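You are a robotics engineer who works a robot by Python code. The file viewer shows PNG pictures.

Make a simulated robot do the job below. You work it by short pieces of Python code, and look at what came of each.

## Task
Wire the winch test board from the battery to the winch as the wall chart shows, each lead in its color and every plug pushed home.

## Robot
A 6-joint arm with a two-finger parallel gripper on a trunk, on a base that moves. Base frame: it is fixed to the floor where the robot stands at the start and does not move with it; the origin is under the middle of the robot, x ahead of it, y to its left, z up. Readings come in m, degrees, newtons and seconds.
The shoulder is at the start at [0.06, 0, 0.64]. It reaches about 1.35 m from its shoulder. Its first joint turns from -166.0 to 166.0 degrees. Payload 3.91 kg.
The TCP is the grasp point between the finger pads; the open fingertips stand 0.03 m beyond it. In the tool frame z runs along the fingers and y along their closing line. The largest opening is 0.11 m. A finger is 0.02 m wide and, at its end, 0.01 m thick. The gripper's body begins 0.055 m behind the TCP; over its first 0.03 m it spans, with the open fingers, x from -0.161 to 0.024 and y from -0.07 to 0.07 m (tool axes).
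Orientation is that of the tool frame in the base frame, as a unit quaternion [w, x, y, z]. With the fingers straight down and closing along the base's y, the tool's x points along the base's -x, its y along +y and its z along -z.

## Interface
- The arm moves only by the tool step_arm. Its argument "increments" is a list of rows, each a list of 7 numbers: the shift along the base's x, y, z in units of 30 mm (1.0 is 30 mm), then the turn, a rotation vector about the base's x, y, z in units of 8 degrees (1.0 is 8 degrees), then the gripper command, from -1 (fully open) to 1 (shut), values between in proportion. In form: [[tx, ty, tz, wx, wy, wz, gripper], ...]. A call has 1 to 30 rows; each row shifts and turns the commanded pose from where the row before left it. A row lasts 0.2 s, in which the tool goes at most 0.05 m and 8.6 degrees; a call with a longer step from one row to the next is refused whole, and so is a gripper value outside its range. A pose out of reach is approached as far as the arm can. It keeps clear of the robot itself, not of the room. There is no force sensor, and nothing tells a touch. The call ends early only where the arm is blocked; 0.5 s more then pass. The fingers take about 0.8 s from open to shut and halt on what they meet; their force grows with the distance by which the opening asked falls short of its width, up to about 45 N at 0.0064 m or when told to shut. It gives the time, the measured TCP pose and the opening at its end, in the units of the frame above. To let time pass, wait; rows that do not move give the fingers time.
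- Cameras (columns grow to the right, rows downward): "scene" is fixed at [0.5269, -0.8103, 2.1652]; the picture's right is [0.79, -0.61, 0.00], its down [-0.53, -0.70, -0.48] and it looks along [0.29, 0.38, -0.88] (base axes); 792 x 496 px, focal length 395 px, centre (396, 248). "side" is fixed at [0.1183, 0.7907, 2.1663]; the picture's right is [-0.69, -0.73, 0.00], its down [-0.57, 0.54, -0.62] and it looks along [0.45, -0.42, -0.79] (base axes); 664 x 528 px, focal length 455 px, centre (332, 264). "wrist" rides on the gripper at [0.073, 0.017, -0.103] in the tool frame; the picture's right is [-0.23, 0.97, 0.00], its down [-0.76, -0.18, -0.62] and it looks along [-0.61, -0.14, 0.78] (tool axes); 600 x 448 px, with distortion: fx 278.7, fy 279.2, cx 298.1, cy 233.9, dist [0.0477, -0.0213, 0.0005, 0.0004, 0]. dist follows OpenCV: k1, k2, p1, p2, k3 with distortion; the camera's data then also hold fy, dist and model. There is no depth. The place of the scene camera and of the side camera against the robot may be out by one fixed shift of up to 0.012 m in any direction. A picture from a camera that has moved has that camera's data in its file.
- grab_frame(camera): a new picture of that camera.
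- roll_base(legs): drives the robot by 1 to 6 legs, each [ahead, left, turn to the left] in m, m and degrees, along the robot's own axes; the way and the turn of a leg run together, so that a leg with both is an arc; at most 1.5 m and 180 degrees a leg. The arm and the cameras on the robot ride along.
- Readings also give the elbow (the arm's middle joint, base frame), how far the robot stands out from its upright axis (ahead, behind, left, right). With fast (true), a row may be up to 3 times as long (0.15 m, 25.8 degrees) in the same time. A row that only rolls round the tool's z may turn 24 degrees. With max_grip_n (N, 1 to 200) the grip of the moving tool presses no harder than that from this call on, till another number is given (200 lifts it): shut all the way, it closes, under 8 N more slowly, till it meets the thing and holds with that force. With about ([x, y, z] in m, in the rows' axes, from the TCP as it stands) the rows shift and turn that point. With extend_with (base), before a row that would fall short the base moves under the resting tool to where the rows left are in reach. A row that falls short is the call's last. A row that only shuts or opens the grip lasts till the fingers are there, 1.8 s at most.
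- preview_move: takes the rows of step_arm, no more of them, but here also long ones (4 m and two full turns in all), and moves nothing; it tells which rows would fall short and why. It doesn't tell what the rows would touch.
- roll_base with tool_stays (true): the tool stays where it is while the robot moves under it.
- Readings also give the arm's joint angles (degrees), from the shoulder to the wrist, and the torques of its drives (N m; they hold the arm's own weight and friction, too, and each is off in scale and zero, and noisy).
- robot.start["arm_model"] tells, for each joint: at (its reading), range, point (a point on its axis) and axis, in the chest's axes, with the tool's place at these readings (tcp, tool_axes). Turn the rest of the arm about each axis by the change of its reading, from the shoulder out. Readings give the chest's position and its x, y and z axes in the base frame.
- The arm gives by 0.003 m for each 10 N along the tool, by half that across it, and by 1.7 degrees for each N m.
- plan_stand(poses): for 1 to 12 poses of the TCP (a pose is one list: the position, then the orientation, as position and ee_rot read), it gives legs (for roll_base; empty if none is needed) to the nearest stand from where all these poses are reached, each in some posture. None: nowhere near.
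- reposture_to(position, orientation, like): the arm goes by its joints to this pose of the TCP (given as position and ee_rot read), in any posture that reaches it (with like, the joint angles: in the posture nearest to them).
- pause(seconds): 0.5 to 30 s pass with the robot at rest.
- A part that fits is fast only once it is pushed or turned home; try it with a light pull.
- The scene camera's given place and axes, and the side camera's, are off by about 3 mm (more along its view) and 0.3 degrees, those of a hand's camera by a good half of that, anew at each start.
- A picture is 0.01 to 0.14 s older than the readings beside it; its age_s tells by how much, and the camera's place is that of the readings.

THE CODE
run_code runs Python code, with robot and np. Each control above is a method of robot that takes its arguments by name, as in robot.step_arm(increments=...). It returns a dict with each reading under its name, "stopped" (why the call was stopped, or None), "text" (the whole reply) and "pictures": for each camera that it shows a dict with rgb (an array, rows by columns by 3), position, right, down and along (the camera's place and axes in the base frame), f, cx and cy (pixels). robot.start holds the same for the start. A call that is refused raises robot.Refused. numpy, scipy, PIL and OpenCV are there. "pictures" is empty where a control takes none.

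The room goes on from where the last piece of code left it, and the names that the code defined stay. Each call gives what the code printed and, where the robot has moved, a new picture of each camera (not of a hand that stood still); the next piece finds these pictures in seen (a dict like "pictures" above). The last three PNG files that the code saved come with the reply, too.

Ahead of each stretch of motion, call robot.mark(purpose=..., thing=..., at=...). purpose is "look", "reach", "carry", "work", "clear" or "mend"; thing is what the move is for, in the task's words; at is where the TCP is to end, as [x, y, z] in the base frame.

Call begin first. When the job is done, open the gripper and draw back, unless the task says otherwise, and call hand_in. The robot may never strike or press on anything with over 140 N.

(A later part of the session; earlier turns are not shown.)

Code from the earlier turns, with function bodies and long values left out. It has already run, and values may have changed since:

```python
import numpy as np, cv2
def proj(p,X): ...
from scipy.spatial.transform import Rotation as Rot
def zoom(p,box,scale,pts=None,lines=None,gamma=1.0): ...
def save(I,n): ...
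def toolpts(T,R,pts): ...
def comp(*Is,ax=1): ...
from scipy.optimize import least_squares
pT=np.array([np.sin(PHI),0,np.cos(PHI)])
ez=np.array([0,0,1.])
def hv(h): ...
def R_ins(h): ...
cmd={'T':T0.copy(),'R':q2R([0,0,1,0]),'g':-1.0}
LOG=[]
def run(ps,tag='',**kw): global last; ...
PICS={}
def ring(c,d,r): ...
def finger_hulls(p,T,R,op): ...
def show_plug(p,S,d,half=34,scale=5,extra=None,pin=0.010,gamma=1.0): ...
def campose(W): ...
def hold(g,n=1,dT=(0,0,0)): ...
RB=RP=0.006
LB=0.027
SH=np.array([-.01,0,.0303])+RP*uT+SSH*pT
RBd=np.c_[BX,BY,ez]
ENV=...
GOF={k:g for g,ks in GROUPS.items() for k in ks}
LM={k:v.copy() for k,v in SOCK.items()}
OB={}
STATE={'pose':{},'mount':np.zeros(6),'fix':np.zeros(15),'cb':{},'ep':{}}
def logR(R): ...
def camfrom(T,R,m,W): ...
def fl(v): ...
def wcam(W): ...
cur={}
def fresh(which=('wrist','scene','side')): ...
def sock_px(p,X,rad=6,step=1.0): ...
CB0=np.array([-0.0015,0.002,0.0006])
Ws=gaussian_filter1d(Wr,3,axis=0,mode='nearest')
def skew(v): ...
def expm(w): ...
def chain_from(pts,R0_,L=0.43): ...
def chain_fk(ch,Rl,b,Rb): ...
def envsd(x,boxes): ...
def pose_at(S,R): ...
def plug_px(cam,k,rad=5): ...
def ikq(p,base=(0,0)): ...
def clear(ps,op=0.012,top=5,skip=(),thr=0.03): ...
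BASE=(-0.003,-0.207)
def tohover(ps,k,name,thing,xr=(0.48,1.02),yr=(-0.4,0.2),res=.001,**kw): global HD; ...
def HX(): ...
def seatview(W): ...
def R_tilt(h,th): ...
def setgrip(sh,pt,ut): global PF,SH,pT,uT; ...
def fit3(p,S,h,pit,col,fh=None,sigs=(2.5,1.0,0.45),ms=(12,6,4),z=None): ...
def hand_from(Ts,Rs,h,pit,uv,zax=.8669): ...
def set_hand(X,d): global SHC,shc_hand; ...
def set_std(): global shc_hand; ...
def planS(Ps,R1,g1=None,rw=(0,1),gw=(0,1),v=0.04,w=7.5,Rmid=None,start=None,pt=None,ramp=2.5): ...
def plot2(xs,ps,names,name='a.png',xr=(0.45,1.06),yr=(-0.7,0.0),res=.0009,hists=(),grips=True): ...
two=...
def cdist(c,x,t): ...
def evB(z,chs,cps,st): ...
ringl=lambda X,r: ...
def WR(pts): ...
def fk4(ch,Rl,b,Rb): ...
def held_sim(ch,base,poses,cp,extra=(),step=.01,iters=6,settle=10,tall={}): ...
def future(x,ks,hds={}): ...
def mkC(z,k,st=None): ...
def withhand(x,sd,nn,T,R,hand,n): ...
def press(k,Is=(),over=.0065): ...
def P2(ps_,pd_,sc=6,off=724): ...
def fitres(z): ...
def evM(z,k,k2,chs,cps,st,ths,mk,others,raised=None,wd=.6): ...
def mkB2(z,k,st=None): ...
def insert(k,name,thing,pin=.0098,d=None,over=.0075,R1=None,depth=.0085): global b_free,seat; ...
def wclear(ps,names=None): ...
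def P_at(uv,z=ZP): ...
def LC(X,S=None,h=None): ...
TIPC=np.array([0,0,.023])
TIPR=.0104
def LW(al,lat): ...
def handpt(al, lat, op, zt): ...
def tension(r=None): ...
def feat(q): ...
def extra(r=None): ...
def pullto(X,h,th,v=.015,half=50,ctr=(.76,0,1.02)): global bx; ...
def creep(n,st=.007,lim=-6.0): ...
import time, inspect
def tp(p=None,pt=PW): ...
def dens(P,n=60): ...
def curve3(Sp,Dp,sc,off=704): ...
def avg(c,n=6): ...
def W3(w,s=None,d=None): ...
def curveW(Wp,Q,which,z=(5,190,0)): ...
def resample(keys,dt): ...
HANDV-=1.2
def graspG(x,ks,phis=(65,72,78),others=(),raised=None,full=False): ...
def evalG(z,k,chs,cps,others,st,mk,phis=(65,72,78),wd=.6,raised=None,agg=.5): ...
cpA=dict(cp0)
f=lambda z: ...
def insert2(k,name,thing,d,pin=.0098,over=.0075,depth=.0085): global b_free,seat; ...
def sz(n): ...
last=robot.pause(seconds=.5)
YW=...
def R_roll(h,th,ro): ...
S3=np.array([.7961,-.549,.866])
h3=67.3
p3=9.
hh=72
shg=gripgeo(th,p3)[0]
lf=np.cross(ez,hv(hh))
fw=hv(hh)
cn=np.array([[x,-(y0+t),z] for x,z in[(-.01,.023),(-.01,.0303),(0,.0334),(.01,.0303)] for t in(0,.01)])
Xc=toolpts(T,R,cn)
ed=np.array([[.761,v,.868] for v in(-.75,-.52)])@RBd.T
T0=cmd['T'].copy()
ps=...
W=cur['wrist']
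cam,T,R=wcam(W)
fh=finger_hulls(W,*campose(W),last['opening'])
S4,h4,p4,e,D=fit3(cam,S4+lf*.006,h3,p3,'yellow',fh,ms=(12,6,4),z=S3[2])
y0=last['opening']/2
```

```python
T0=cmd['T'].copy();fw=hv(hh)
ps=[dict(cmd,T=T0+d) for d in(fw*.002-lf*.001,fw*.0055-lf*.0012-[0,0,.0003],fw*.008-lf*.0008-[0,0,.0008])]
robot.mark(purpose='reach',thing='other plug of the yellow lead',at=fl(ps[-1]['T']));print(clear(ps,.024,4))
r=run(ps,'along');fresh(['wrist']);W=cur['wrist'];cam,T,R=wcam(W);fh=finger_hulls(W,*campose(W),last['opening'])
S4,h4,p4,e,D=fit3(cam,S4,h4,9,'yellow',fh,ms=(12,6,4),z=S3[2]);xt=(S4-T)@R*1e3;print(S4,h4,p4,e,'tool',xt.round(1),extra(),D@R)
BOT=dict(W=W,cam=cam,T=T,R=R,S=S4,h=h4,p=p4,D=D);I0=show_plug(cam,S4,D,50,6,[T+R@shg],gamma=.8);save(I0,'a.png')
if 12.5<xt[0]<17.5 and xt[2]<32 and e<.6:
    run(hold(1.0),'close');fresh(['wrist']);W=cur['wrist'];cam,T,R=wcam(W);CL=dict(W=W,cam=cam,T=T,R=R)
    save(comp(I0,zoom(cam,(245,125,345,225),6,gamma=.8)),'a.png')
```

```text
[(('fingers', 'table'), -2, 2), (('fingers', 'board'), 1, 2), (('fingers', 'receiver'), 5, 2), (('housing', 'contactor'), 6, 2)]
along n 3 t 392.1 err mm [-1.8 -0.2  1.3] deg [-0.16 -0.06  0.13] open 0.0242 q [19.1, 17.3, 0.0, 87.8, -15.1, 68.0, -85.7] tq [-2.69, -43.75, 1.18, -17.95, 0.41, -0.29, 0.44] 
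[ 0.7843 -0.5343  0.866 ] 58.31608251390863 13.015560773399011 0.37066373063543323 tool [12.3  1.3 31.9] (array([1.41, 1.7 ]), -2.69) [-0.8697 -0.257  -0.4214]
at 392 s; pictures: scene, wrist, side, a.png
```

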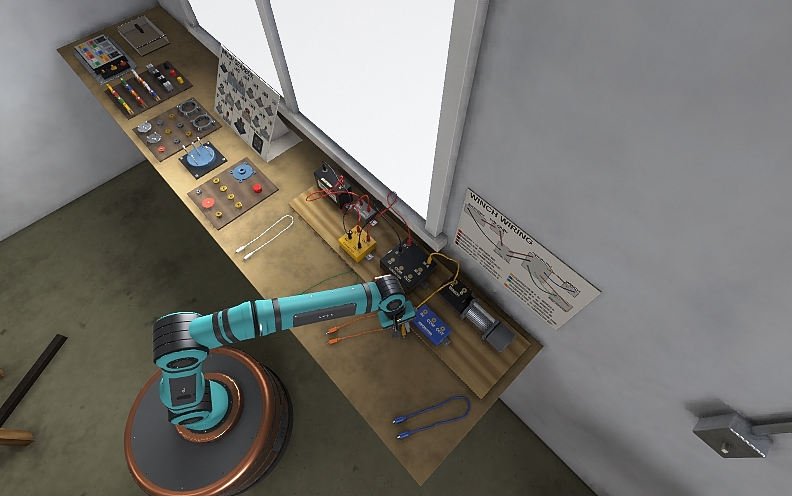

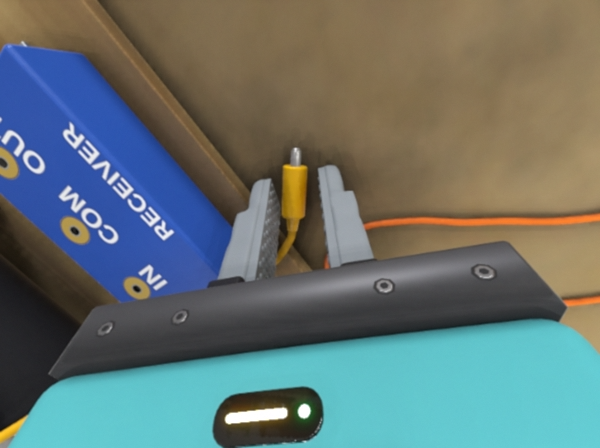

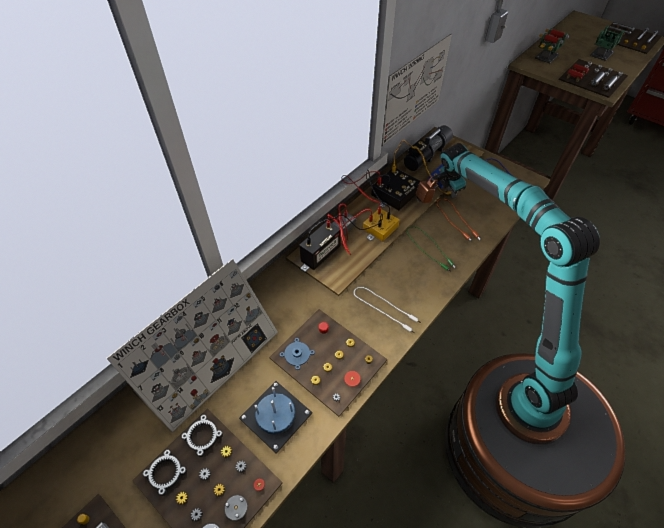

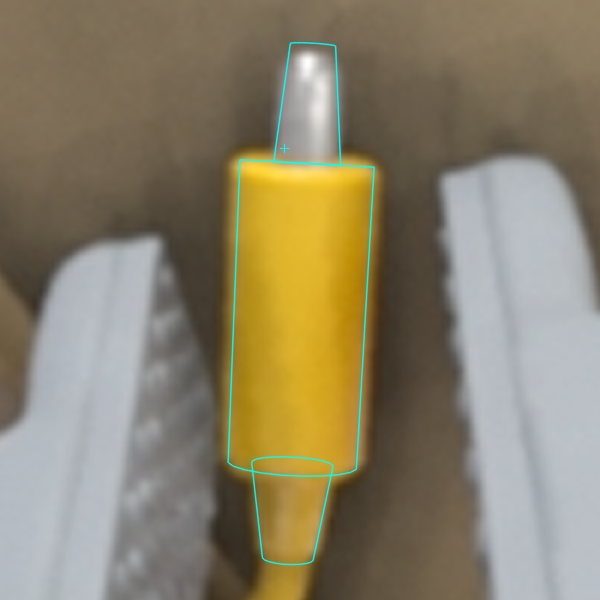

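```python
run(hold(1.0),'close');fresh();W=cur['wrist'];cam,T,R=wcam(W);CL=dict(W=W,cam=cam,T=T,R=R)
cH=camfrom(np.zeros(3),np.eye(3),STATE['mount'],W)
Is=[zoom(cH,(262,135,332,235),7,gamma=.8)]
for ang in (16,23):
    d=np.array([np.cos(np.radians(ang)),0,np.sin(np.radians(ang))]);Is.append(show_plug(cH,np.array([.0127,0,.0315]),-d,50,7,gamma=.8)[:,100:560])
save(comp(*Is),'a.png');print(extra())
```

```text
close n 1 t 393.0 err mm [-2.6  0.9  0.3] deg [-0.16 -0.06  0.13] open 0.0112 q [19.1, 17.3, 0.0, 87.7, -15.0, 68.1, -85.8] tq [-0.46, -45.23, 0.9, -19.06, 0.01, -0.35, 0.38] 
Traceback (most recent call last):
  File "code242", line 5, in <module>
    d=np.array([np.cos(np.radians(ang)),0,np.sin(np.radians(ang))]);Is.append(show_plug(cH,np.array([.0127,0,.0315]),-d,50,7,gamma=.8)[:,100:560])
                                                                              ~~~~~~~~~^^^^^^^^^^^^^^^^^^^^^^^^^^^^^^^^^^^^^^^^^^^^^^^
  File "code10", line 49, in show_plug
    for q in plug_parts(S,d)+[np.r_[ring(S,d,.003),ring(S-d*pin,d,.002)]]:
             ~~~~~~~~~~^^^^^
  File "code10", line 13, in plug_parts
    return [np.r_[ring(S,d,r),ring(S+d*L,d,r)],np.r_[ring(S+d*L,d,.0038),ring(S+d*(L+.009),d,.0024)]]
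                  ~~~~^^^^^^^
  File "code10", line 6, in ring
    return c+r*(np.cos(ang)[:,None]*a+np.sin(ang)[:,None]*b)
                ~~~~~~~~~~~^^^^^^^^
IndexError: invalid index to scalar variable.
at 393 s; pictures: scene, wrist, side
```

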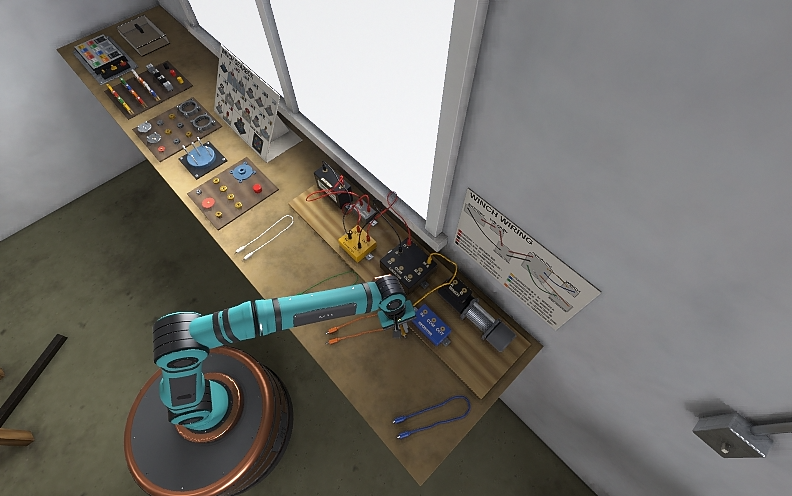

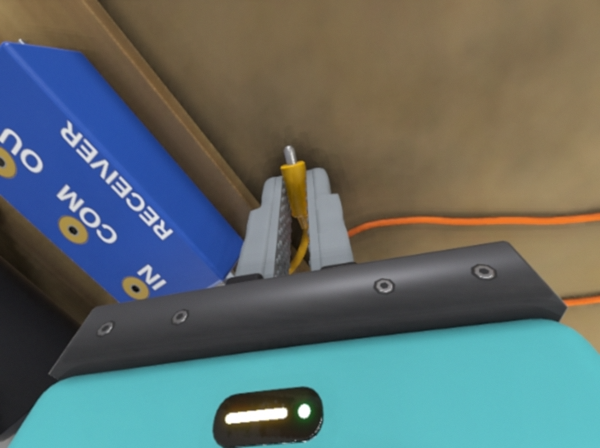

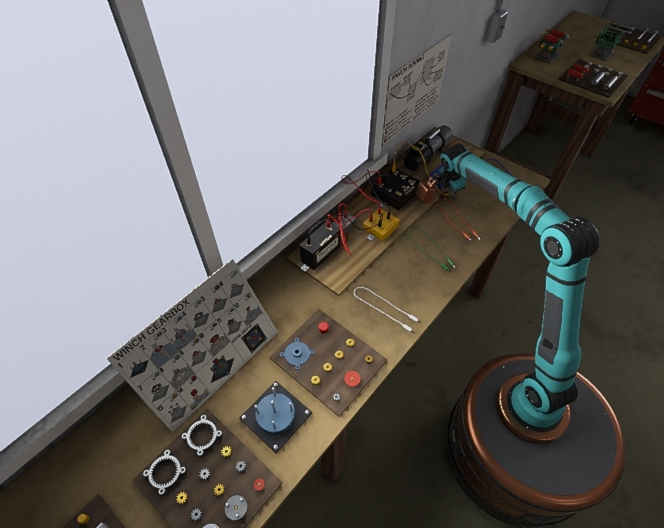

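```python
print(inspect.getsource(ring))
import linecache,re,types
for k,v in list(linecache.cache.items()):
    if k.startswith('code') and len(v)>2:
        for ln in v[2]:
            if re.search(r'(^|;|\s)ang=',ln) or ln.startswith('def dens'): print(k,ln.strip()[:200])
used=set()
def names(c):
    s=set(c.co_names)
    for k in c.co_consts:
        if isinstance(k,types.CodeType): s|=names(k)
    return s
for k,v in list(globals().items()):
    if isinstance(v,types.FunctionType) and v.__code__.co_filename.startswith('code'):
        for n in names(v.__code__):
            if n in globals() and not callable(globals()[n]) and not isinstance(globals()[n],types.ModuleType): used.add((n,k))
from collections import defaultdict
dd_=defaultdict(list)
for n,k in used: dd_[n].append(k)
print({n:v[:3] for n,v in dd_.items() if len(n)<=4 and n not in('cmd','LM','ez','last','cur','C','ENV','RBd','SH','CB0','ZP','ZT','OB','PICS')})
```

```text
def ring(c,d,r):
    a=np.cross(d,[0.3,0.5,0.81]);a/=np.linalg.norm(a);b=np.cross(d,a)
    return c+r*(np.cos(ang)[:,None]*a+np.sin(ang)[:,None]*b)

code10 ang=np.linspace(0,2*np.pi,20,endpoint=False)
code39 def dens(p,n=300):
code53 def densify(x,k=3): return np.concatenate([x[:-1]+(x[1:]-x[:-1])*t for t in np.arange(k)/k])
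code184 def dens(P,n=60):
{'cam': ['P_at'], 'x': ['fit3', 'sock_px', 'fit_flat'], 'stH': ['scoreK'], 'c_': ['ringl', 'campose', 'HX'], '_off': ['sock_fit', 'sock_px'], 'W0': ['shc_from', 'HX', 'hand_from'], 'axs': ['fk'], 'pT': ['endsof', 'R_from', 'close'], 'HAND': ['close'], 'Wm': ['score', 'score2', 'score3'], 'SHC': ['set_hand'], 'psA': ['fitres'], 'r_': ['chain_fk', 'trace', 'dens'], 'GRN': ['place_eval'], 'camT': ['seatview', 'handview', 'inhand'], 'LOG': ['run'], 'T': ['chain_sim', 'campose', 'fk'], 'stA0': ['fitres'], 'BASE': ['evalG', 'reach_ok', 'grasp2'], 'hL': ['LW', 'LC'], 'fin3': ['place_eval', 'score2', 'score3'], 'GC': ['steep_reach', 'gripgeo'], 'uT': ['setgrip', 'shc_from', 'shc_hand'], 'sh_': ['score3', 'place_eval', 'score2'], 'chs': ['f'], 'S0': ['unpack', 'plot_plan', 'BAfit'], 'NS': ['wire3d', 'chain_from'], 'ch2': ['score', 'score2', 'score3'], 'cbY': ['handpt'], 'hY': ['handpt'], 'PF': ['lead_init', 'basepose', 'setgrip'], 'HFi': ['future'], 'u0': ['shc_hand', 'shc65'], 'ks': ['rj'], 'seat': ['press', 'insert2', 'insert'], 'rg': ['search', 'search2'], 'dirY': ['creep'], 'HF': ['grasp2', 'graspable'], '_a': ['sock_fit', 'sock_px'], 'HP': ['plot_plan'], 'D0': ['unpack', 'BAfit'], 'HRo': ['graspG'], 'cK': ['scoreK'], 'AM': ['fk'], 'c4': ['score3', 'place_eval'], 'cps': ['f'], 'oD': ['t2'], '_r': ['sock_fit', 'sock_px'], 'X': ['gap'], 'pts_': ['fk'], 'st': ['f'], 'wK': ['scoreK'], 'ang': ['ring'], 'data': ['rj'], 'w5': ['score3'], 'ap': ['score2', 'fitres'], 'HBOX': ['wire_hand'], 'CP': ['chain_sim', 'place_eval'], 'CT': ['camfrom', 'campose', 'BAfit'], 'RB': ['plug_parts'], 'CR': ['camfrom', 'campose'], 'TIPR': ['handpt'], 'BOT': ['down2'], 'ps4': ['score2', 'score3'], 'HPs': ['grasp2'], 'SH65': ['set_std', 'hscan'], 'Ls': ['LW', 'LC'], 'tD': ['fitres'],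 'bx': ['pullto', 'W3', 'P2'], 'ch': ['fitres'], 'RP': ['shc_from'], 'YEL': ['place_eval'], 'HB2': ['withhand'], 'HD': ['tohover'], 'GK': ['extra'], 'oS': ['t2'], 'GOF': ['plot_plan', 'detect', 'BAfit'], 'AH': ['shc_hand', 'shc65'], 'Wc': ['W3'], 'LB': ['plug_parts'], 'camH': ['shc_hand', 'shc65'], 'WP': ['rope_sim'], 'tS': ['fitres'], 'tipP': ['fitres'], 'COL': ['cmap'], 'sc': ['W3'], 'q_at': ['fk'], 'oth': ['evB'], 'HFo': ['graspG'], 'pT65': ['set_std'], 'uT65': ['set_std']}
at 393 s; pictures: none, as the robot has not moved
```

```python
ang=np.linspace(0,2*np.pi,20,endpoint=False)
L=linecache.cache['code39'][2];i=[j for j,l in enumerate(L) if l.startswith('def dens(')][0];j=i+1
while j<len(L) and L[j].startswith(' '): j+=1
src=''.join(L[i:j]);print(src);densl=dens;exec(src)
Is=[zoom(cH,(262,135,332,235),7,gamma=.8)]
for an_ in (16,23):
    d=np.array([np.cos(np.radians(an_)),0,np.sin(np.radians(an_))]);Is.append(show_plug(cH,np.array([.0135,0,.0318]),-d,50,7,gamma=.8)[:,100:560])
save(comp(*Is),'a.png');print(extra(),RB,LB);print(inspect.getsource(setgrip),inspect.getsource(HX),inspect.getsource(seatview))
```

```text
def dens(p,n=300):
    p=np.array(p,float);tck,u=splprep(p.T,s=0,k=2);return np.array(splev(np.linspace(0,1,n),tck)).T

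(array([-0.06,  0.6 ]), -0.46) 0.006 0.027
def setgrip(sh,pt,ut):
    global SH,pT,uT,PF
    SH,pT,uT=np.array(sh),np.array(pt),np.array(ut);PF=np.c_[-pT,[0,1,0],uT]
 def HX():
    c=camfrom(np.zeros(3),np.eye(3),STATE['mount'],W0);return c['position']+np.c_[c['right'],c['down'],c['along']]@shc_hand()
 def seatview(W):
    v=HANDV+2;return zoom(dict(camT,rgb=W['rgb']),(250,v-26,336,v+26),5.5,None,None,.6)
at 393 s; pictures: a.png
```

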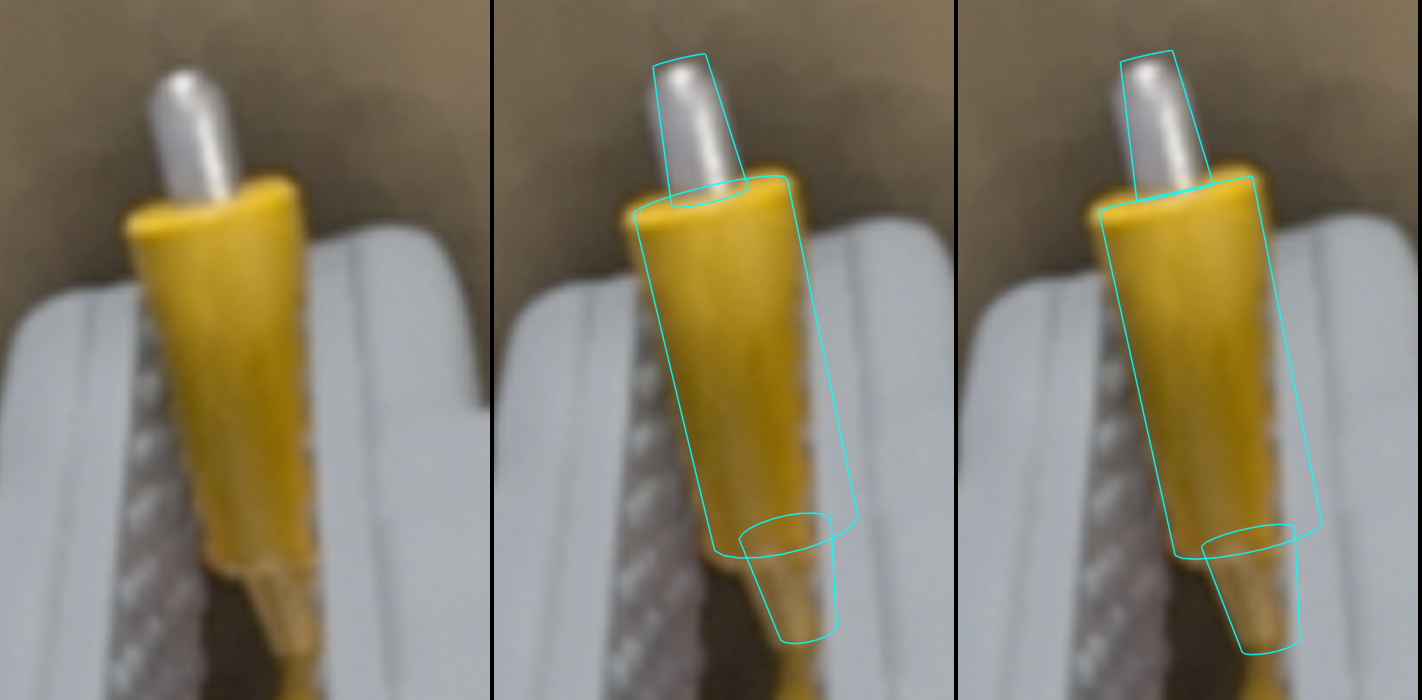

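```python
from scipy.ndimage import map_coordinates,gaussian_filter1d
def rect(W,v0,u0_=None,half=16,lo=-8,hi=14,k=8):
    """picture round the collar, turned so the plug's axis is vertical"""
    a=np.array([.2,1.]);a/=np.linalg.norm(a);b=np.array([a[1],-a[0]]);c=np.array([292.9+.21*(v0-164) if u0_ is None else u0_,v0])
    s,t=np.meshgrid(np.arange(-half*k,half*k)/k,np.arange(lo*k,hi*k)/k);P=c+s[...,None]*b+t[...,None]*a
    return np.stack([map_coordinates(W['rgb'][...,i].astype(float),[P[...,1],P[...,0]],order=3) for i in range(3)],-1)
cl=[L for L in LOG if L['tag']=='close'];print([(L['r']['time_s'],list(L['r'].get('pictures',{}))) for L in cl])
def st_(A): 
    A=np.clip(A,0,255);return np.ascontiguousarray(cv2.resize((255*(A/A.max())**.9).astype(np.uint8),None,fx=1.6,fy=3.2,interpolation=cv2.INTER_CUBIC))
Ws=[(cl[-2]['r']['pictures']['wrist'],159.5),(W,164.5),(PICS['hover14']['wrist'],160.5),(PICS['regrip15']['wrist'],158.5)]
save(comp(*[st_(rect(w,v,half=14,lo=-5,hi=9)) for w,v in Ws]),'a.png')
```

```text
[(23.7, []), (38.1, []), (56.0, []), (63.6, []), (92.4, []), (139.8, []), (156.1, []), (188.8, []), (204.2, []), (224.6, []), (246.8, []), (367.1, []), (393.0, [])]
Traceback (most recent call last):
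  File "code245", line 10, in <module>
    Ws=[(cl[-2]['r']['pictures']['wrist'],159.5),(W,164.5),(PICS['hover14']['wrist'],160.5),(PICS['regrip15']['wrist'],158.5)]
         ~~~~~~~~~~~~~~~~~~~~~~~^^^^^^^^^
KeyError: 'wrist'
at 393 s; pictures: none, as the robot has not moved
```

```python
Ws=[(W,164.5),(PICS['hover14']['wrist'],160.5),(PICS['hover15']['wrist'],162.5),(PICS['regrip15']['wrist'],158.5)]
save(comp(*[st_(rect(w,v,half=14,lo=-5,hi=9)) for w,v in Ws]),'a.png')
A=rect(W,164.5,half=14,lo=-5,hi=9);G=gaussian_filter1d(A[...,1],3,axis=0);G=gaussian_filter1d(G,3,axis=1);dG=np.gradient(G,axis=0)
for s in range(-10,11,2):
    c=dG[:,14*8+s*8];i=40+np.argmin(c[40:]);pk=np.argmax(G[:i,14*8+s*8]);print(s,round(i/8-5,2),round(pk/8-5,2),end=' | ')
```

```text
-10 1.75 0.5 | -8 1.75 0.5 | -6 1.88 0.75 | -4 1.75 0.75 | -2 1.75 0.75 | 0 1.75 -5.0 | 2 1.38 0.25 | 4 1.38 0.5 | 6 1.38 0.12 | 8 1.12 -0.12 | 10 0.88 -0.25 |
at 393 s; pictures: a.png
```

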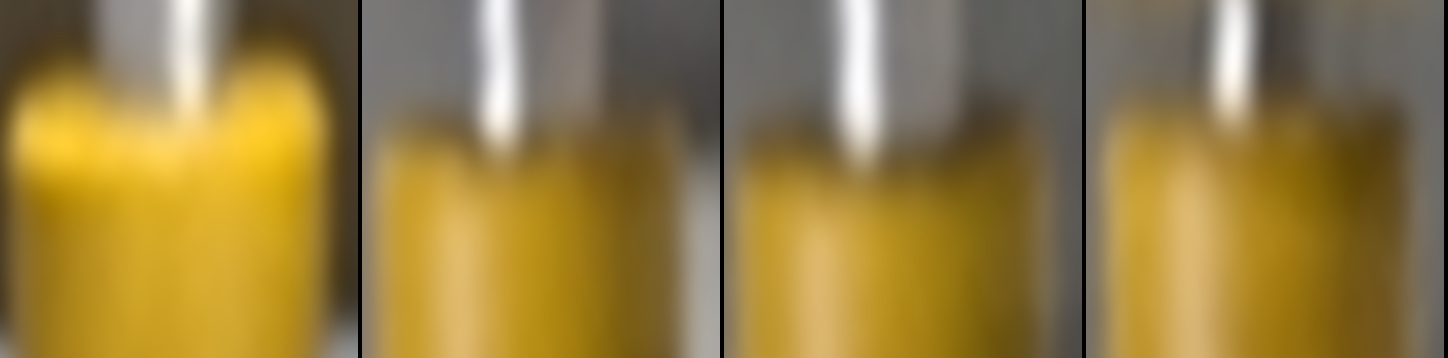

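```python
print('circle centre z by readings: before',(BOT['T']+BOT['R']@TIPC)[2].round(4),'after',(CL['T']+CL['R']@TIPC)[2].round(4))
for zc in (.8718,(CL['T']+CL['R']@TIPC)[2]):
    T=CL['T'].copy();T[2]+=zc-(T+CL['R']@TIPC)[2]
    X,d=hand_from([T],[CL['R']],72,5,(292.8,163.8),zax=.866);print(zc,X*1e3,np.degrees(np.arctan2(d[2],d[0])))
set_std();print('std',HX()*1e3,HANDV)
bx=two(np.array([.93,-.47,.95]),half=45,sc=350/45,name='b.png',lines=[YW])
```

```text
circle centre z by readings: before 0.8717 after 0.8712
0.8718 [13.3296  0.3119 32.3327] 19.050584421698915
0.8711706047218796 [13.5934  0.3845 31.7359] 19.050584421698915
std [14.8154  0.2841 33.5396] 158.26203830878262
at 393 s; pictures: b.png
```

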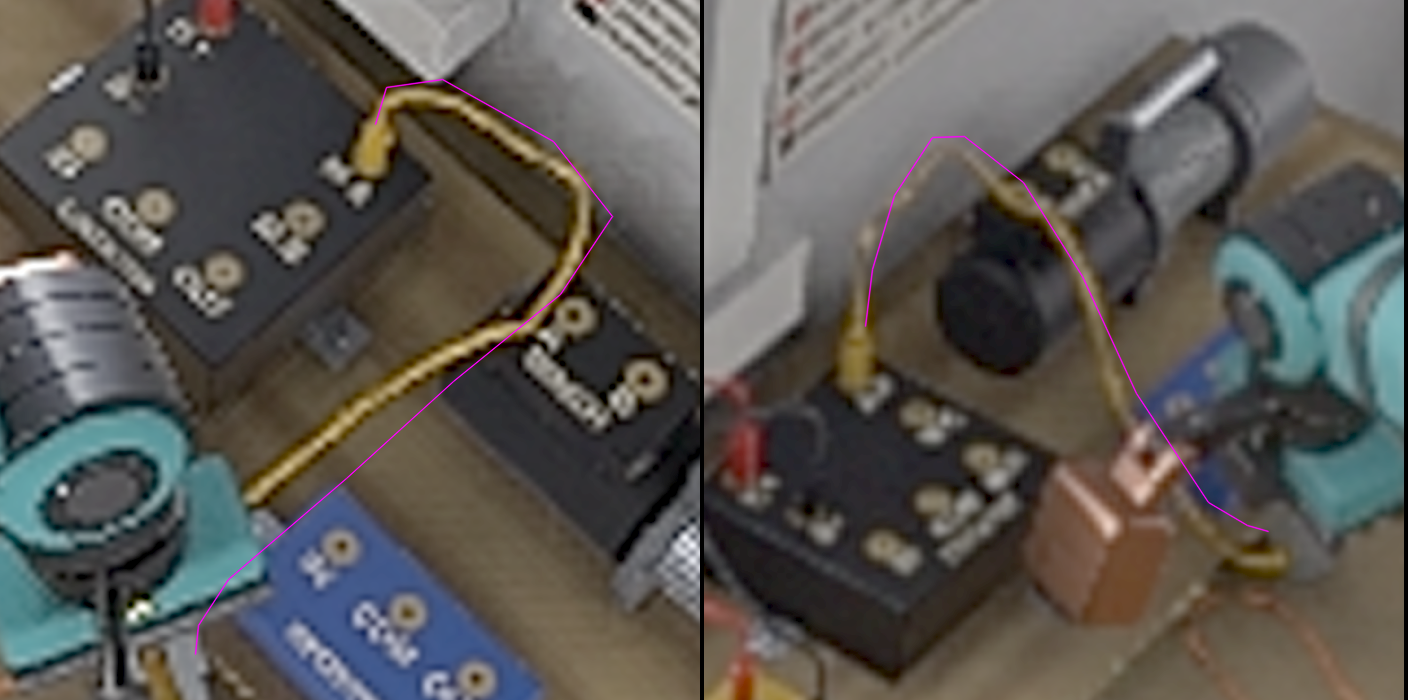

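```python
an_=np.radians(19.3);set_hand(np.array([.0138,.0003,.0312]),np.array([np.cos(an_),0,np.sin(an_)]));HANDV=161.8
s_=350/45
Y1=curve3([(380,120),(400,95),(440,98),(510,138),(570,175),(585,215),(560,285),(525,325),(440,355),(350,420),(260,492)],[(857,320),(868,240),(905,180),(945,148),(975,165),(1015,205),(1065,235),(1095,320),(1120,410),(1160,470),(1200,520),(1250,560)],s_);print(Y1.round(3))
def sim2(ch,base,eposes,cp,step=.012,iters=6,settle=12,boxes=('board','battery','breaker','connector','contactor','receiver','winchtop','winch','sill','wall','frame')):
    """seated plug is the base; the held plug (shoulder point, frame with x toward its pin) is clamped, twist included"""
    Rl=ch['Rl'].copy();n=len(Rl);l=ch['l'];M=n+4
    rest=ch.get('rest',Rot.from_matrix(Rl).as_rotvec())*cp.get('al',1)
    m=np.r_[np.full(n,l[0]),0,0,0,0];rad=np.r_[np.full(n,.0018),-1,-1,-1,-1]
    mask=(np.arange(n)[None,:]<np.minimum(np.arange(M),n)[:,None]).astype(float);kk=cp['k']/l[0]*np.array([cp.get('tw',1),1,1])
    def fk_(R_):
        x,F=chain_fk(ch,R_,*base);return np.r_[x,[x[n]+F[-1][:,1]*.02]],F
    x,F=fk_(Rl);Q=eposes[0][1].T@F[-1];seq=[]
    pts=lambda S,R:np.array([S,S-(R@Q)[:,0]*.027,S+(R@Q)[:,0]*.009,S+(R@Q)[:,1]*.02])
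    for (b0,R0_),(b1,R1_) in zip(eposes[:-1],eposes[1:]):
        w=logR(R1_@R0_.T);k=max(1,int(np.ceil(max(np.linalg.norm(b1-b0)/step,np.linalg.norm(w)/.06))))
        seq+=[pts(b0+(b1-b0)*t,expm(w*t)@R0_) for t in np.arange(1,k+1)/k]
    seq+=[seq[-1]]*settle;Nf=np.zeros(M);Kc=300.;hist=[]
    for xe in seq:
        xp=x.copy();R_=Rl.copy();w=np.zeros((n,3));th0=Rot.from_matrix(Rl).as_rotvec()
        for it in range(iters):
            x,F=fk_(R_);J=(-skew(x[:,None]-x[None,:n])@F[None,:n])*mask[:,:,None,None];J=J.transpose(0,2,1,3).reshape(M,3,3*n)
            sd,nn=envsd(x,boxes);pen=rad-sd;dx=x-xp;dt_=dx-(dx*nn).sum(1)[:,None]*nn
            cw=cp['M0']/np.maximum(np.linalg.norm(w,axis=1),max(.02*.35**it,3e-4))+.002
            cf=cp['mu']*Nf/np.maximum(np.linalg.norm(dt_,axis=1),max(.004*.4**it,1e-4));NN=nn[:,:,None]*nn[:,None,:];visc=(m+.01)*cp.get('vs',8)
            A0=cf[:,None,None]*(np.eye(3)-NN)+visc[:,None,None]*np.eye(3);g0=m[:,None]*ez+cf[:,None]*dt_+visc[:,None]*dx
            A0[-4:]+=2000*np.eye(3);g0[-4:]+=2000*(x[-4:]-xe);act=pen>-2e-4;J2=J.reshape(-1,3*n);th=th0+w
            for _ in range(3):
                A=A0+(act*Kc)[:,None,None]*NN;g=g0-(act*Kc*pen)[:,None]*nn
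                H_=J2.T@(A@J).reshape(-1,3*n)+np.diag((cw[:,None]+kk).ravel());dw=-np.linalg.solve(H_,J2.T@g.ravel()+(cw[:,None]*w+kk*(th-rest)).ravel())
                pn=pen-((J@dw)*nn).sum(1);a2=pn>0
                if (a2==act).all(): break
                act=a2
            Nf=.5*Nf+.5*np.minimum(Kc*np.maximum(pn,0)*act,1.5);dw=dw.reshape(n,3);dw*=min(1,.25/(np.abs(dw).max()+1e-9));w+=dw;R_=expm(w)@Rl
        Rl=R_;x,F=fk_(Rl);hist.append(x[:n+1])
    return x[:n+1],hist
def held(p): return p['T']+p['R']@SH+CB0,p['R']
Sh,_=held(cmd);dh=-cmd['R']@pT
Pw=np.r_[[LM['MA']+[0,0,.036],LM['MA']+[0,0,.055]],Y1[1:,:3],[[.83,-.49,.88],Sh+dh*.052+[.004,0,0],Sh+dh*.036]]
Rb=np.c_[ez,[0,1,0],[-1,0,0]];baseY=(Pw[0],Rb);chY2=chain_from(np.r_[dens(Pw,400),[Sh]],Rb);print(chY2['l'][:-1].sum())
def carry2(k,hd,c1,c2,hm,thm,st=None):
    st=st or cmd;goal=LM[k]+[0,0,.024]-CB0;a=st['T']+st['R']@SH
    return planS([a+[0,0,.06],np.array(c1),np.array(c2),goal+[0,0,.05]-.015*hv(hd),goal+[0,0,.022],goal],R_ins(hd),Rmid=R_tilt(hm,thm),rw=(0.04,.85),v=.04,start=st)
Is=[]
for hd in(-30,10,45):
    ps=carry2('wA',hd,[.80,-.535,1.0],[.90,-.53,1.06],(72+hd)/2,28);xs=[]
    for cp in(cpA,dict(cpA,al=.6),dict(cpA,tw=4.,al=.75)):
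        x,hist=sim2(chY2,baseY,[held(p) for p in [cmd]+ps]+[(LM['wA'],ps[-1]['R'])],cp);xs.append(x)
    print(hd,len(ps),clear(ps[2:],.012,3),[ikq(p,BASE)[1] for p in ps][-8:],[x[:,2].max().round(3) for x in xs])
    Is.append(plot2(xs,ps,[],None or 'a.png',xr=(.72,1.12),yr=(-.7,-.28),grips=False))
save(comp(*Is),'a.png')
```

```text
[[ 0.966 -0.431  1.062  0.2  ]
 [ 1.011 -0.399  0.984  0.   ]
 [ 1.021 -0.413  0.992  0.1  ]
 [ 1.04  -0.441  0.975  0.   ]
 [ 1.057 -0.465  0.956  0.   ]
 [ 1.066 -0.472  0.916  0.2  ]
 [ 1.007 -0.509  0.986  0.5  ]
 [ 0.985 -0.513  0.981  0.1  ]
 [ 0.947 -0.502  0.981  0.3  ]
 [ 0.913 -0.49   0.939  0.3  ]
 [ 0.87  -0.484  0.907  0.2  ]]
0.5166257653265407
-30 23 [(('fingers', 'winchtop'), 24, 20), (('fingers', 'receiver'), 25, 0)] [38, 31, 25, 20, 19, 19, 18, 17] [np.float64(1.034), np.float64(1.078), np.float64(1.033)]
10 19 [(('fingers', 'winchtop'), 24, 16), (('fingers', 'receiver'), 28, 0)] [67, 61, 54, 47, 40, 38, 37, 37] [np.float64(1.035), np.float64(1.08), np.float64(1.034)]
45 17 [(('fingers', 'winchtop'), 24, 14), (('fingers', 'receiver'), 30, 0)] [91, 89, 86, 82, 79, 78, 77, 76] [np.float64(1.047), np.float64(1.034), np.float64(1.033)]
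at 393 s; pictures: a.png
```

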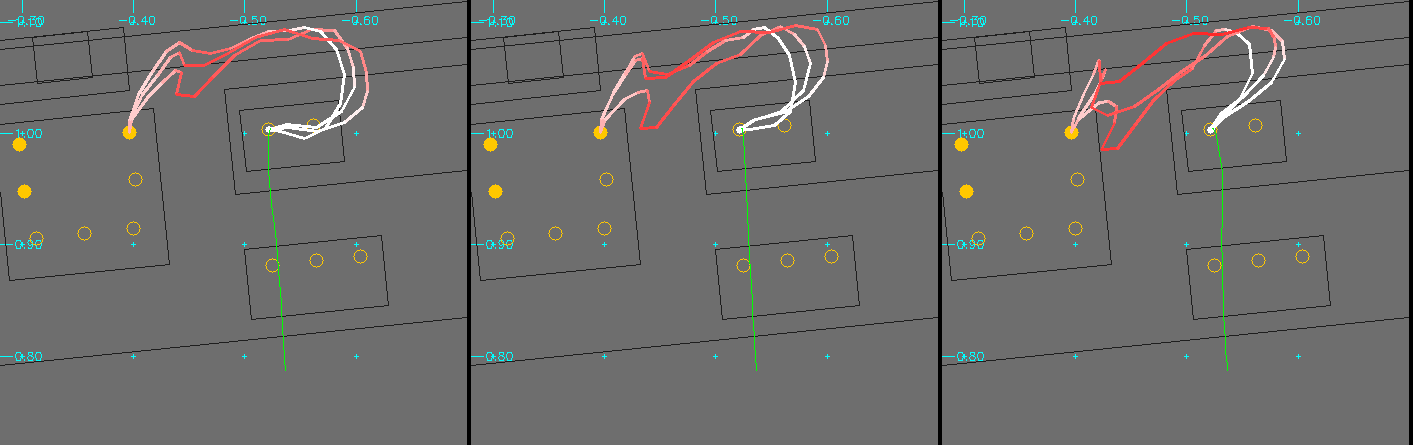

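```python
def carry2(k,hd,c1,c2,hm,thm,st=None,hov=.024):
    st=st or cmd;goal=LM[k]+[0,0,hov]-CB0;a=st['T']+st['R']@SH
    return planS([a+[-.004,0,.06],np.array(c1),np.array(c2),goal+[0,0,.04]-.02*hv(hd),goal+[0,0,.015],goal],R_ins(hd),Rmid=R_tilt(hm,thm),rw=(0.06,.85),v=.04,start=st)
ps=carry2('wA',48,[.79,-.535,1.0],[.90,-.535,1.07],60,28,hov=.038)
fin=pose_at(LM['wA'],ps[-1]['R']);print(clear([fin],.024,5),clear(ps[1:],.012,5),[(n,v[0].round(0).tolist()) for (n,k),v in OB.items() if k=='wA'])
tohover(ps,'wA','hover17','yellow plug to winch A',xr=None,box=(170,60,420,230))
bx=two(np.array([1.0,-.48,.98]),half=45,sc=350/45,name='b.png')
```

```text
[(('fingers', 'winchtop'), 0, 0), (('body', 'winchtop'), 22, 0), (('fingers', 'winch'), 22, 0)] [(('fingers', 'receiver'), 20, 0), (('fingers', 'board'), 22, 0), (('housing', 'contactor'), 29, 0), (('fingers', 'table'), 29, 0)] [('S', [454.0, 281.0]), ('D', [415.0, 147.0]), ('view11', [213.0, 250.0])]
hover17 n 18 t 397.0 err mm [-4.   1.7 -0.4] deg [-0.    0.54 -0.42] open 0.0112 q [30.6, 34.5, 0.0, 58.8, 70.7, 78.3, -89.3] tq [-1.01, -60.84, 0.83, -19.98, 1.5, -0.29, 0.41] 
BA rms 0.81 mount [ 1.9  0.1 -3.9 -1.9 -3.7 -2.1] cb [-2.   1.3  0.5] ep [ 0.7 -0.  -1.2] bad []
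offset [  2.1   0.6 -38. ] +- [1.1 0.7 0.2]
at 397 s; pictures: scene, wrist, side, a.png, b.png
```

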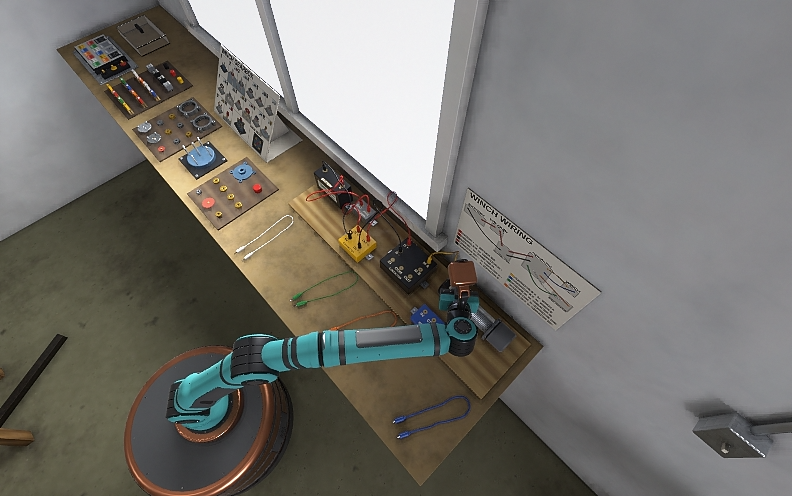

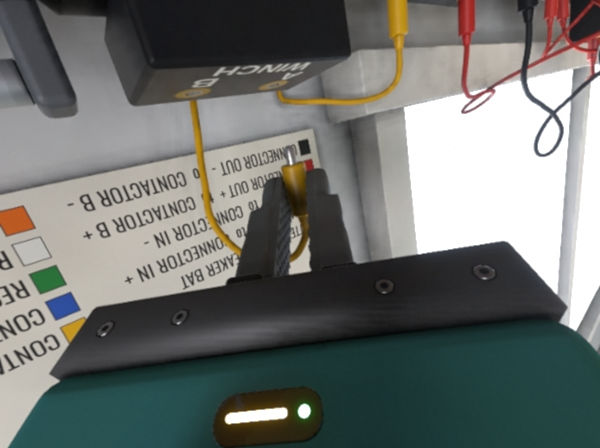

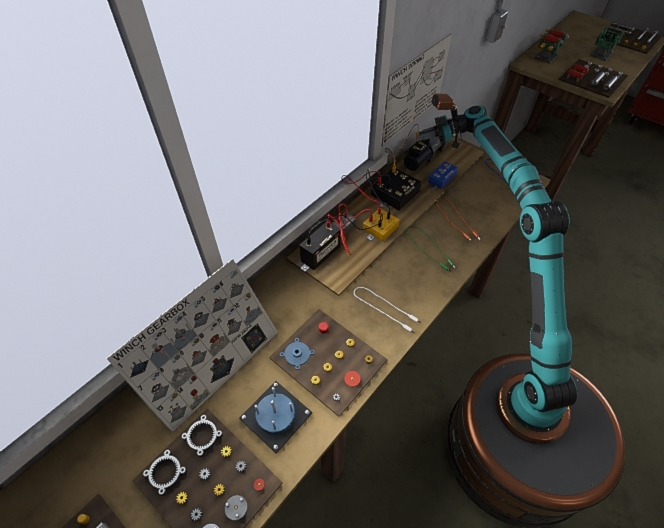

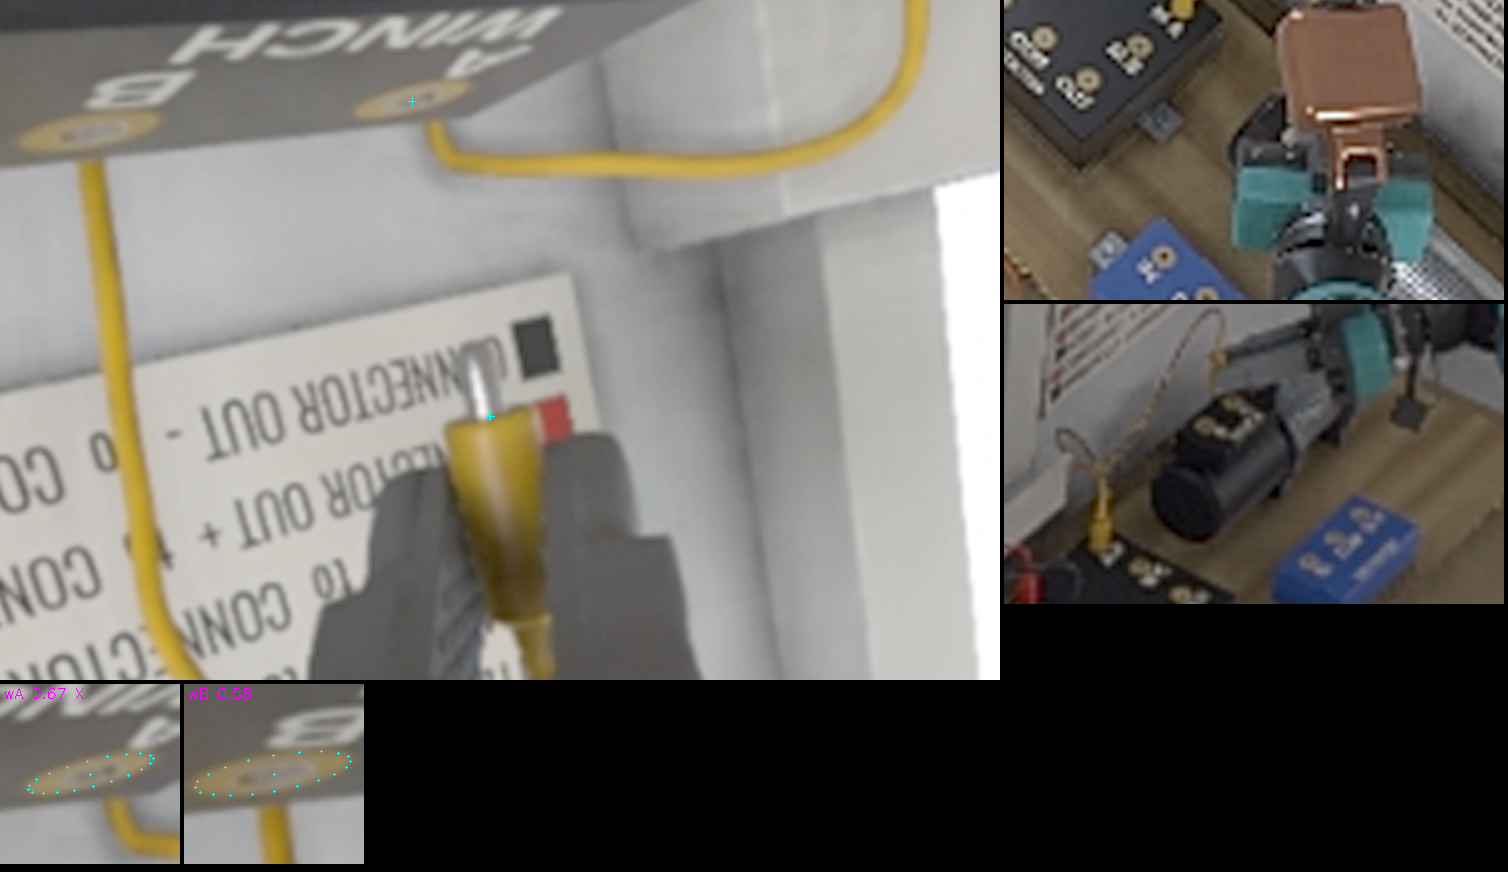

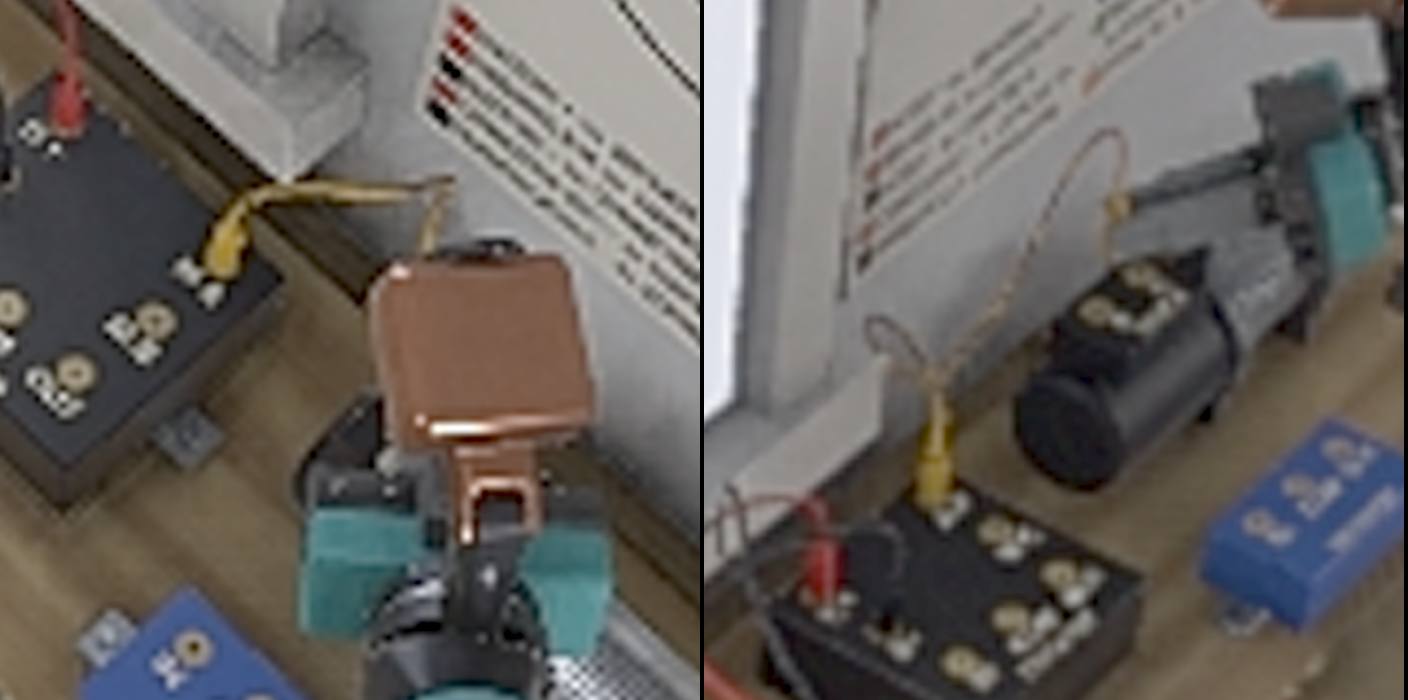

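```python
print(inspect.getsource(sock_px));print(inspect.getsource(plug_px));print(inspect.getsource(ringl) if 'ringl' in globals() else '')
cam=PICS['hover17']['cam']
save(zoom(cam,(370,0,600,80),5,[LM[k]+[0,0,dz] for k in('MA','B+','B-') for dz in(.027,.036)],gamma=.7),'a.png')
print([(n,k,v[0].round(1).tolist(),v[1]) for (n,k),v in OB.items() if k in('wA','wB')],PICS['view11']['cam']['position'],cam['position'])
```

```text
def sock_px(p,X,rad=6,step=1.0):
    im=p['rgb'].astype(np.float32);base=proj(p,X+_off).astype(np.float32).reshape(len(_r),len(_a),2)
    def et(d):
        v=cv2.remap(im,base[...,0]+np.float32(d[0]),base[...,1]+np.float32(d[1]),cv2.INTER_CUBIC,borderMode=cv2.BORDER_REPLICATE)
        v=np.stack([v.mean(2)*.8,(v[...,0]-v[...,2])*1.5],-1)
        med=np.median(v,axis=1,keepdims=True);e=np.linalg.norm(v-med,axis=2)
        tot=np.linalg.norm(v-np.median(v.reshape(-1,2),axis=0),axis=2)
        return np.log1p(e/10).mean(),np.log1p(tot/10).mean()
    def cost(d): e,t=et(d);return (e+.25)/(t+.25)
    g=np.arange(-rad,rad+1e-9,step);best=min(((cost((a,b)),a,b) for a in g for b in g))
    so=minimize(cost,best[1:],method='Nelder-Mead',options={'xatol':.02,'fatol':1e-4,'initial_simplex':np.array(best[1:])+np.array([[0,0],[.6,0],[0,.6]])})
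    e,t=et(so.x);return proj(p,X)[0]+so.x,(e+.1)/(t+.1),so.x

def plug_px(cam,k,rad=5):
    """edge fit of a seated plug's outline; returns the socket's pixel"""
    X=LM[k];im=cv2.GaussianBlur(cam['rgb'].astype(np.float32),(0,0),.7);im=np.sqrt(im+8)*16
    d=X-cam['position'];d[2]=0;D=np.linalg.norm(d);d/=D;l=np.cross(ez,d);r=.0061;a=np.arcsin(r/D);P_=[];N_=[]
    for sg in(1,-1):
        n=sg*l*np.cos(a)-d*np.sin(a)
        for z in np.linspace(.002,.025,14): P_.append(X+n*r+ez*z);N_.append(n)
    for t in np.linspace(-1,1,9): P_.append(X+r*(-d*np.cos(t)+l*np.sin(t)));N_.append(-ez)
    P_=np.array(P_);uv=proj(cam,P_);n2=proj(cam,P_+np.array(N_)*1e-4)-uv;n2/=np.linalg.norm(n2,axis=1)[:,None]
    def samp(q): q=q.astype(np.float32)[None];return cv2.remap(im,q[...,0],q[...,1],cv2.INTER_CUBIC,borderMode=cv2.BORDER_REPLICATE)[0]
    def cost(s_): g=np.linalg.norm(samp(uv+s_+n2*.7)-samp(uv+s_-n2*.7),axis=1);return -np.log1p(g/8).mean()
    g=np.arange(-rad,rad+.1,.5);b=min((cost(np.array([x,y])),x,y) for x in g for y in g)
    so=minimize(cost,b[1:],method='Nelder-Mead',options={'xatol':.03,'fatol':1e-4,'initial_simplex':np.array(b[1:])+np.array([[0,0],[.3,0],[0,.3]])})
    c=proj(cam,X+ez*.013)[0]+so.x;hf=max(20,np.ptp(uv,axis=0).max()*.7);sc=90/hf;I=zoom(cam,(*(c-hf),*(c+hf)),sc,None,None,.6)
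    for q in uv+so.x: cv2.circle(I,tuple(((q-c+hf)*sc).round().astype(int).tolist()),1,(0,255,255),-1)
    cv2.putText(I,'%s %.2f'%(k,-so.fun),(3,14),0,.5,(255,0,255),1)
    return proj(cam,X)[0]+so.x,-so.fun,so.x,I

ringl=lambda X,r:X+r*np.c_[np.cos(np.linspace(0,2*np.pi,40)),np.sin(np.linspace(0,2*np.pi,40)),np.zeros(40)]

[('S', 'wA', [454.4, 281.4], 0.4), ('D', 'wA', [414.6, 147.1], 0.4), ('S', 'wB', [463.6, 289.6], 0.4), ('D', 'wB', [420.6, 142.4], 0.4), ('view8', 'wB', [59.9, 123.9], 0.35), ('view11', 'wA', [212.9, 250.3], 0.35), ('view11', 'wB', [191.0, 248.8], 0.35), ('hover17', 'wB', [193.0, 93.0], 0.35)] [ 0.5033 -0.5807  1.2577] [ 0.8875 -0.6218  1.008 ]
at 397 s; pictures: a.png
```

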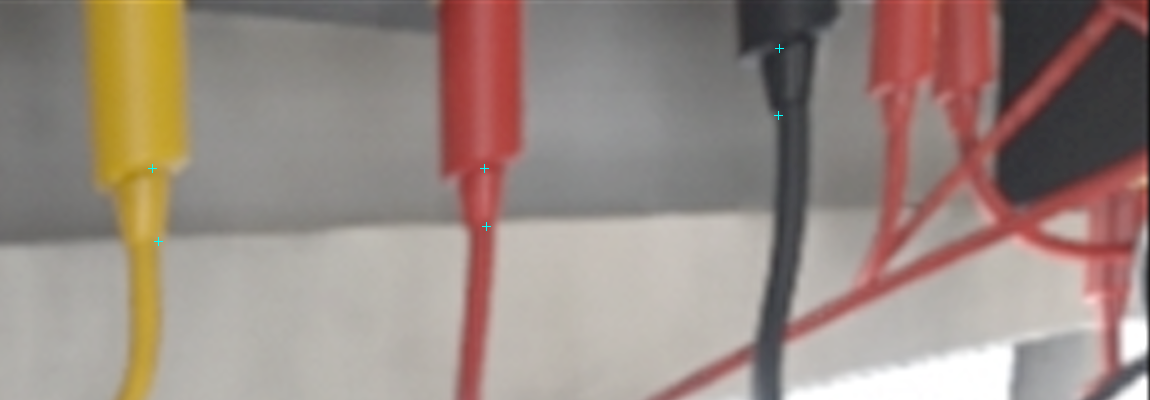

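```python
def ring_fit(cam,X,r0=.0078,show=False):
    uv=proj(cam,X+.0105*np.c_[np.cos(ang),np.sin(ang),0*ang]);lo_=np.floor(uv.min(0)-3).astype(int);hi_=np.ceil(uv.max(0)+3).astype(int)
    lo_=np.maximum(lo_,0);hi_=np.minimum(hi_,[600,448]);k=4
    im=cam['rgb'][lo_[1]:hi_[1],lo_[0]:hi_[0]].astype(float);y=(im[...,0]+im[...,1])/2-im[...,2]
    U,V=np.meshgrid(lo_[0]+(np.arange((hi_[0]-lo_[0])*k)+.5)/k-.5,lo_[1]+(np.arange((hi_[1]-lo_[1])*k)+.5)/k-.5)
    g=np.array([[a,b,0] for a in(-.01,0,.01) for b in(-.01,0,.01)]);Hm=cv2.findHomography(proj(cam,X+g),g[:,:2])[0]
    def model(x):
        q=np.stack([U-x[0],V-x[1],np.ones_like(U)],-1)@Hm.T;r=np.hypot(q[...,0],q[...,1])/np.abs(q[...,2])
        A=1/(1+np.exp(np.clip((r-x[2]*1e-3)/8e-5,-30,30)));B=1/(1+np.exp(np.clip((r-x[2]*.52e-3)/8e-5,-30,30)))
        f_=lambda M:cv2.resize(cv2.GaussianBlur(M,(0,0),abs(x[3])*k),y.shape[::-1],interpolation=cv2.INTER_AREA)
        return f_(A),f_(B)
    def res(x):
        A,B=model(x);M=np.c_[A.ravel(),B.ravel(),np.ones(A.size)];c=np.linalg.lstsq(M,y.ravel(),rcond=None)[0];return (M@c-y.ravel())/abs(c[0])
    so=least_squares(res,[0,0,r0*1e3,.9],loss='soft_l1',f_scale=.15,diff_step=None,x_scale=[1,1,.5,.3])
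    return proj(cam,X)[0]+so.x[:2],so.x,np.sqrt(np.mean(so.fun**2))
for n,k in [('hover17','wA'),('hover17','wB'),('hover14','MB'),('hover14','MA'),('hover14','OUT'),('hover15','OUT'),('hover15','MB'),('view16','rIN'),('view16','rCOM'),('view16','rOUT')]+[(n,k) for (n,k) in OB if n in('hover10','hover13','hover12','hover7','hover6') and k in GOF][:14]:
    c=PICS[n]['cam'];D=np.linalg.norm(LM[k]-c['position'])
    if D>.25: continue
    uv,x,e=ring_fit(c,LM[k]);print(n,k,round(D,3),x.round(2),round(e,3),'elev',round(np.degrees(np.arcsin((c['position'][2]-LM[k][2])/D))))
```

```text
hover17 wA 0.156 [-0.5   0.4   0.35  5.69] 0.0 elev 10
hover17 wB 0.137 [ 0.11 -0.21  0.32  6.89] 0.0 elev 11
hover14 MB 0.118 [-0.01 -0.23  7.35  1.46] 0.034 elev 14
hover14 MA 0.159 [-0.14 -0.42  7.39  1.36] 0.025 elev 11
hover14 OUT 0.077 [-0.39 -0.52  7.05  2.45] 0.071 elev 22
hover15 OUT 0.071 [-0.56 -0.24  7.06  2.06] 0.06 elev 15
hover15 MB 0.112 [-1.   -0.44  0.4   7.73] 0.0 elev 10
view16 rIN 0.195 [ 0.35 -0.04  0.27  5.71] 0.0 elev 47
view16 rCOM 0.194 [ 0.36 -0.38  0.31  5.96] 0.0 elev 47
view16 rOUT 0.201 [ 0.14 -0.41  0.22  6.5 ] 0.0 elev 45
hover6 in- 0.16 [ 0.88 -0.67  0.04  2.42] 0.0 elev 11
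hover6 out+ 0.227 [-0.83 -3.69  2.06  9.29] 0.0 elev 7
hover6 in+ 0.19 [-0.69  5.53  0.03  1.67] 0.0 elev 9
hover6 brk aux 0.249 [1.66 0.37 0.18 3.7 ] 0.0 elev 7
hover6 brk bat 0.241 [16.78  8.19  0.23  4.15] 0.0 elev 7
hover10 B- 0.118 [-0.21  0.01  7.41  1.37] 0.031 elev 15
hover10 IN 0.076 [-0.5  -0.31  7.12  2.72] 0.076 elev 24
hover10 COM 0.083 [-0.65 -0.79  7.23  2.31] 0.076 elev 21
hover10 B+ 0.159 [ 0.2  -0.59  7.34  1.52] 0.035 elev 11
hover10 MA 0.179 [-0.34 -0.24  7.31  1.43] 0.035 elev 10
hover12 out- 0.156 [-9.59  0.67  0.38  2.18] 0.0 elev 10
hover12 in- 0.204 [3.82 6.64 0.05 1.53] 0.0 elev 8
hover12 in+ 0.223 [-4.88  3.32  0.15  4.23] 0.0 elev 7
hover12 out+ 0.181 [  9.04 -12.49   9.88  -1.33] 0.0 elev 9
at 397 s; pictures: none, as the robot has not moved
```

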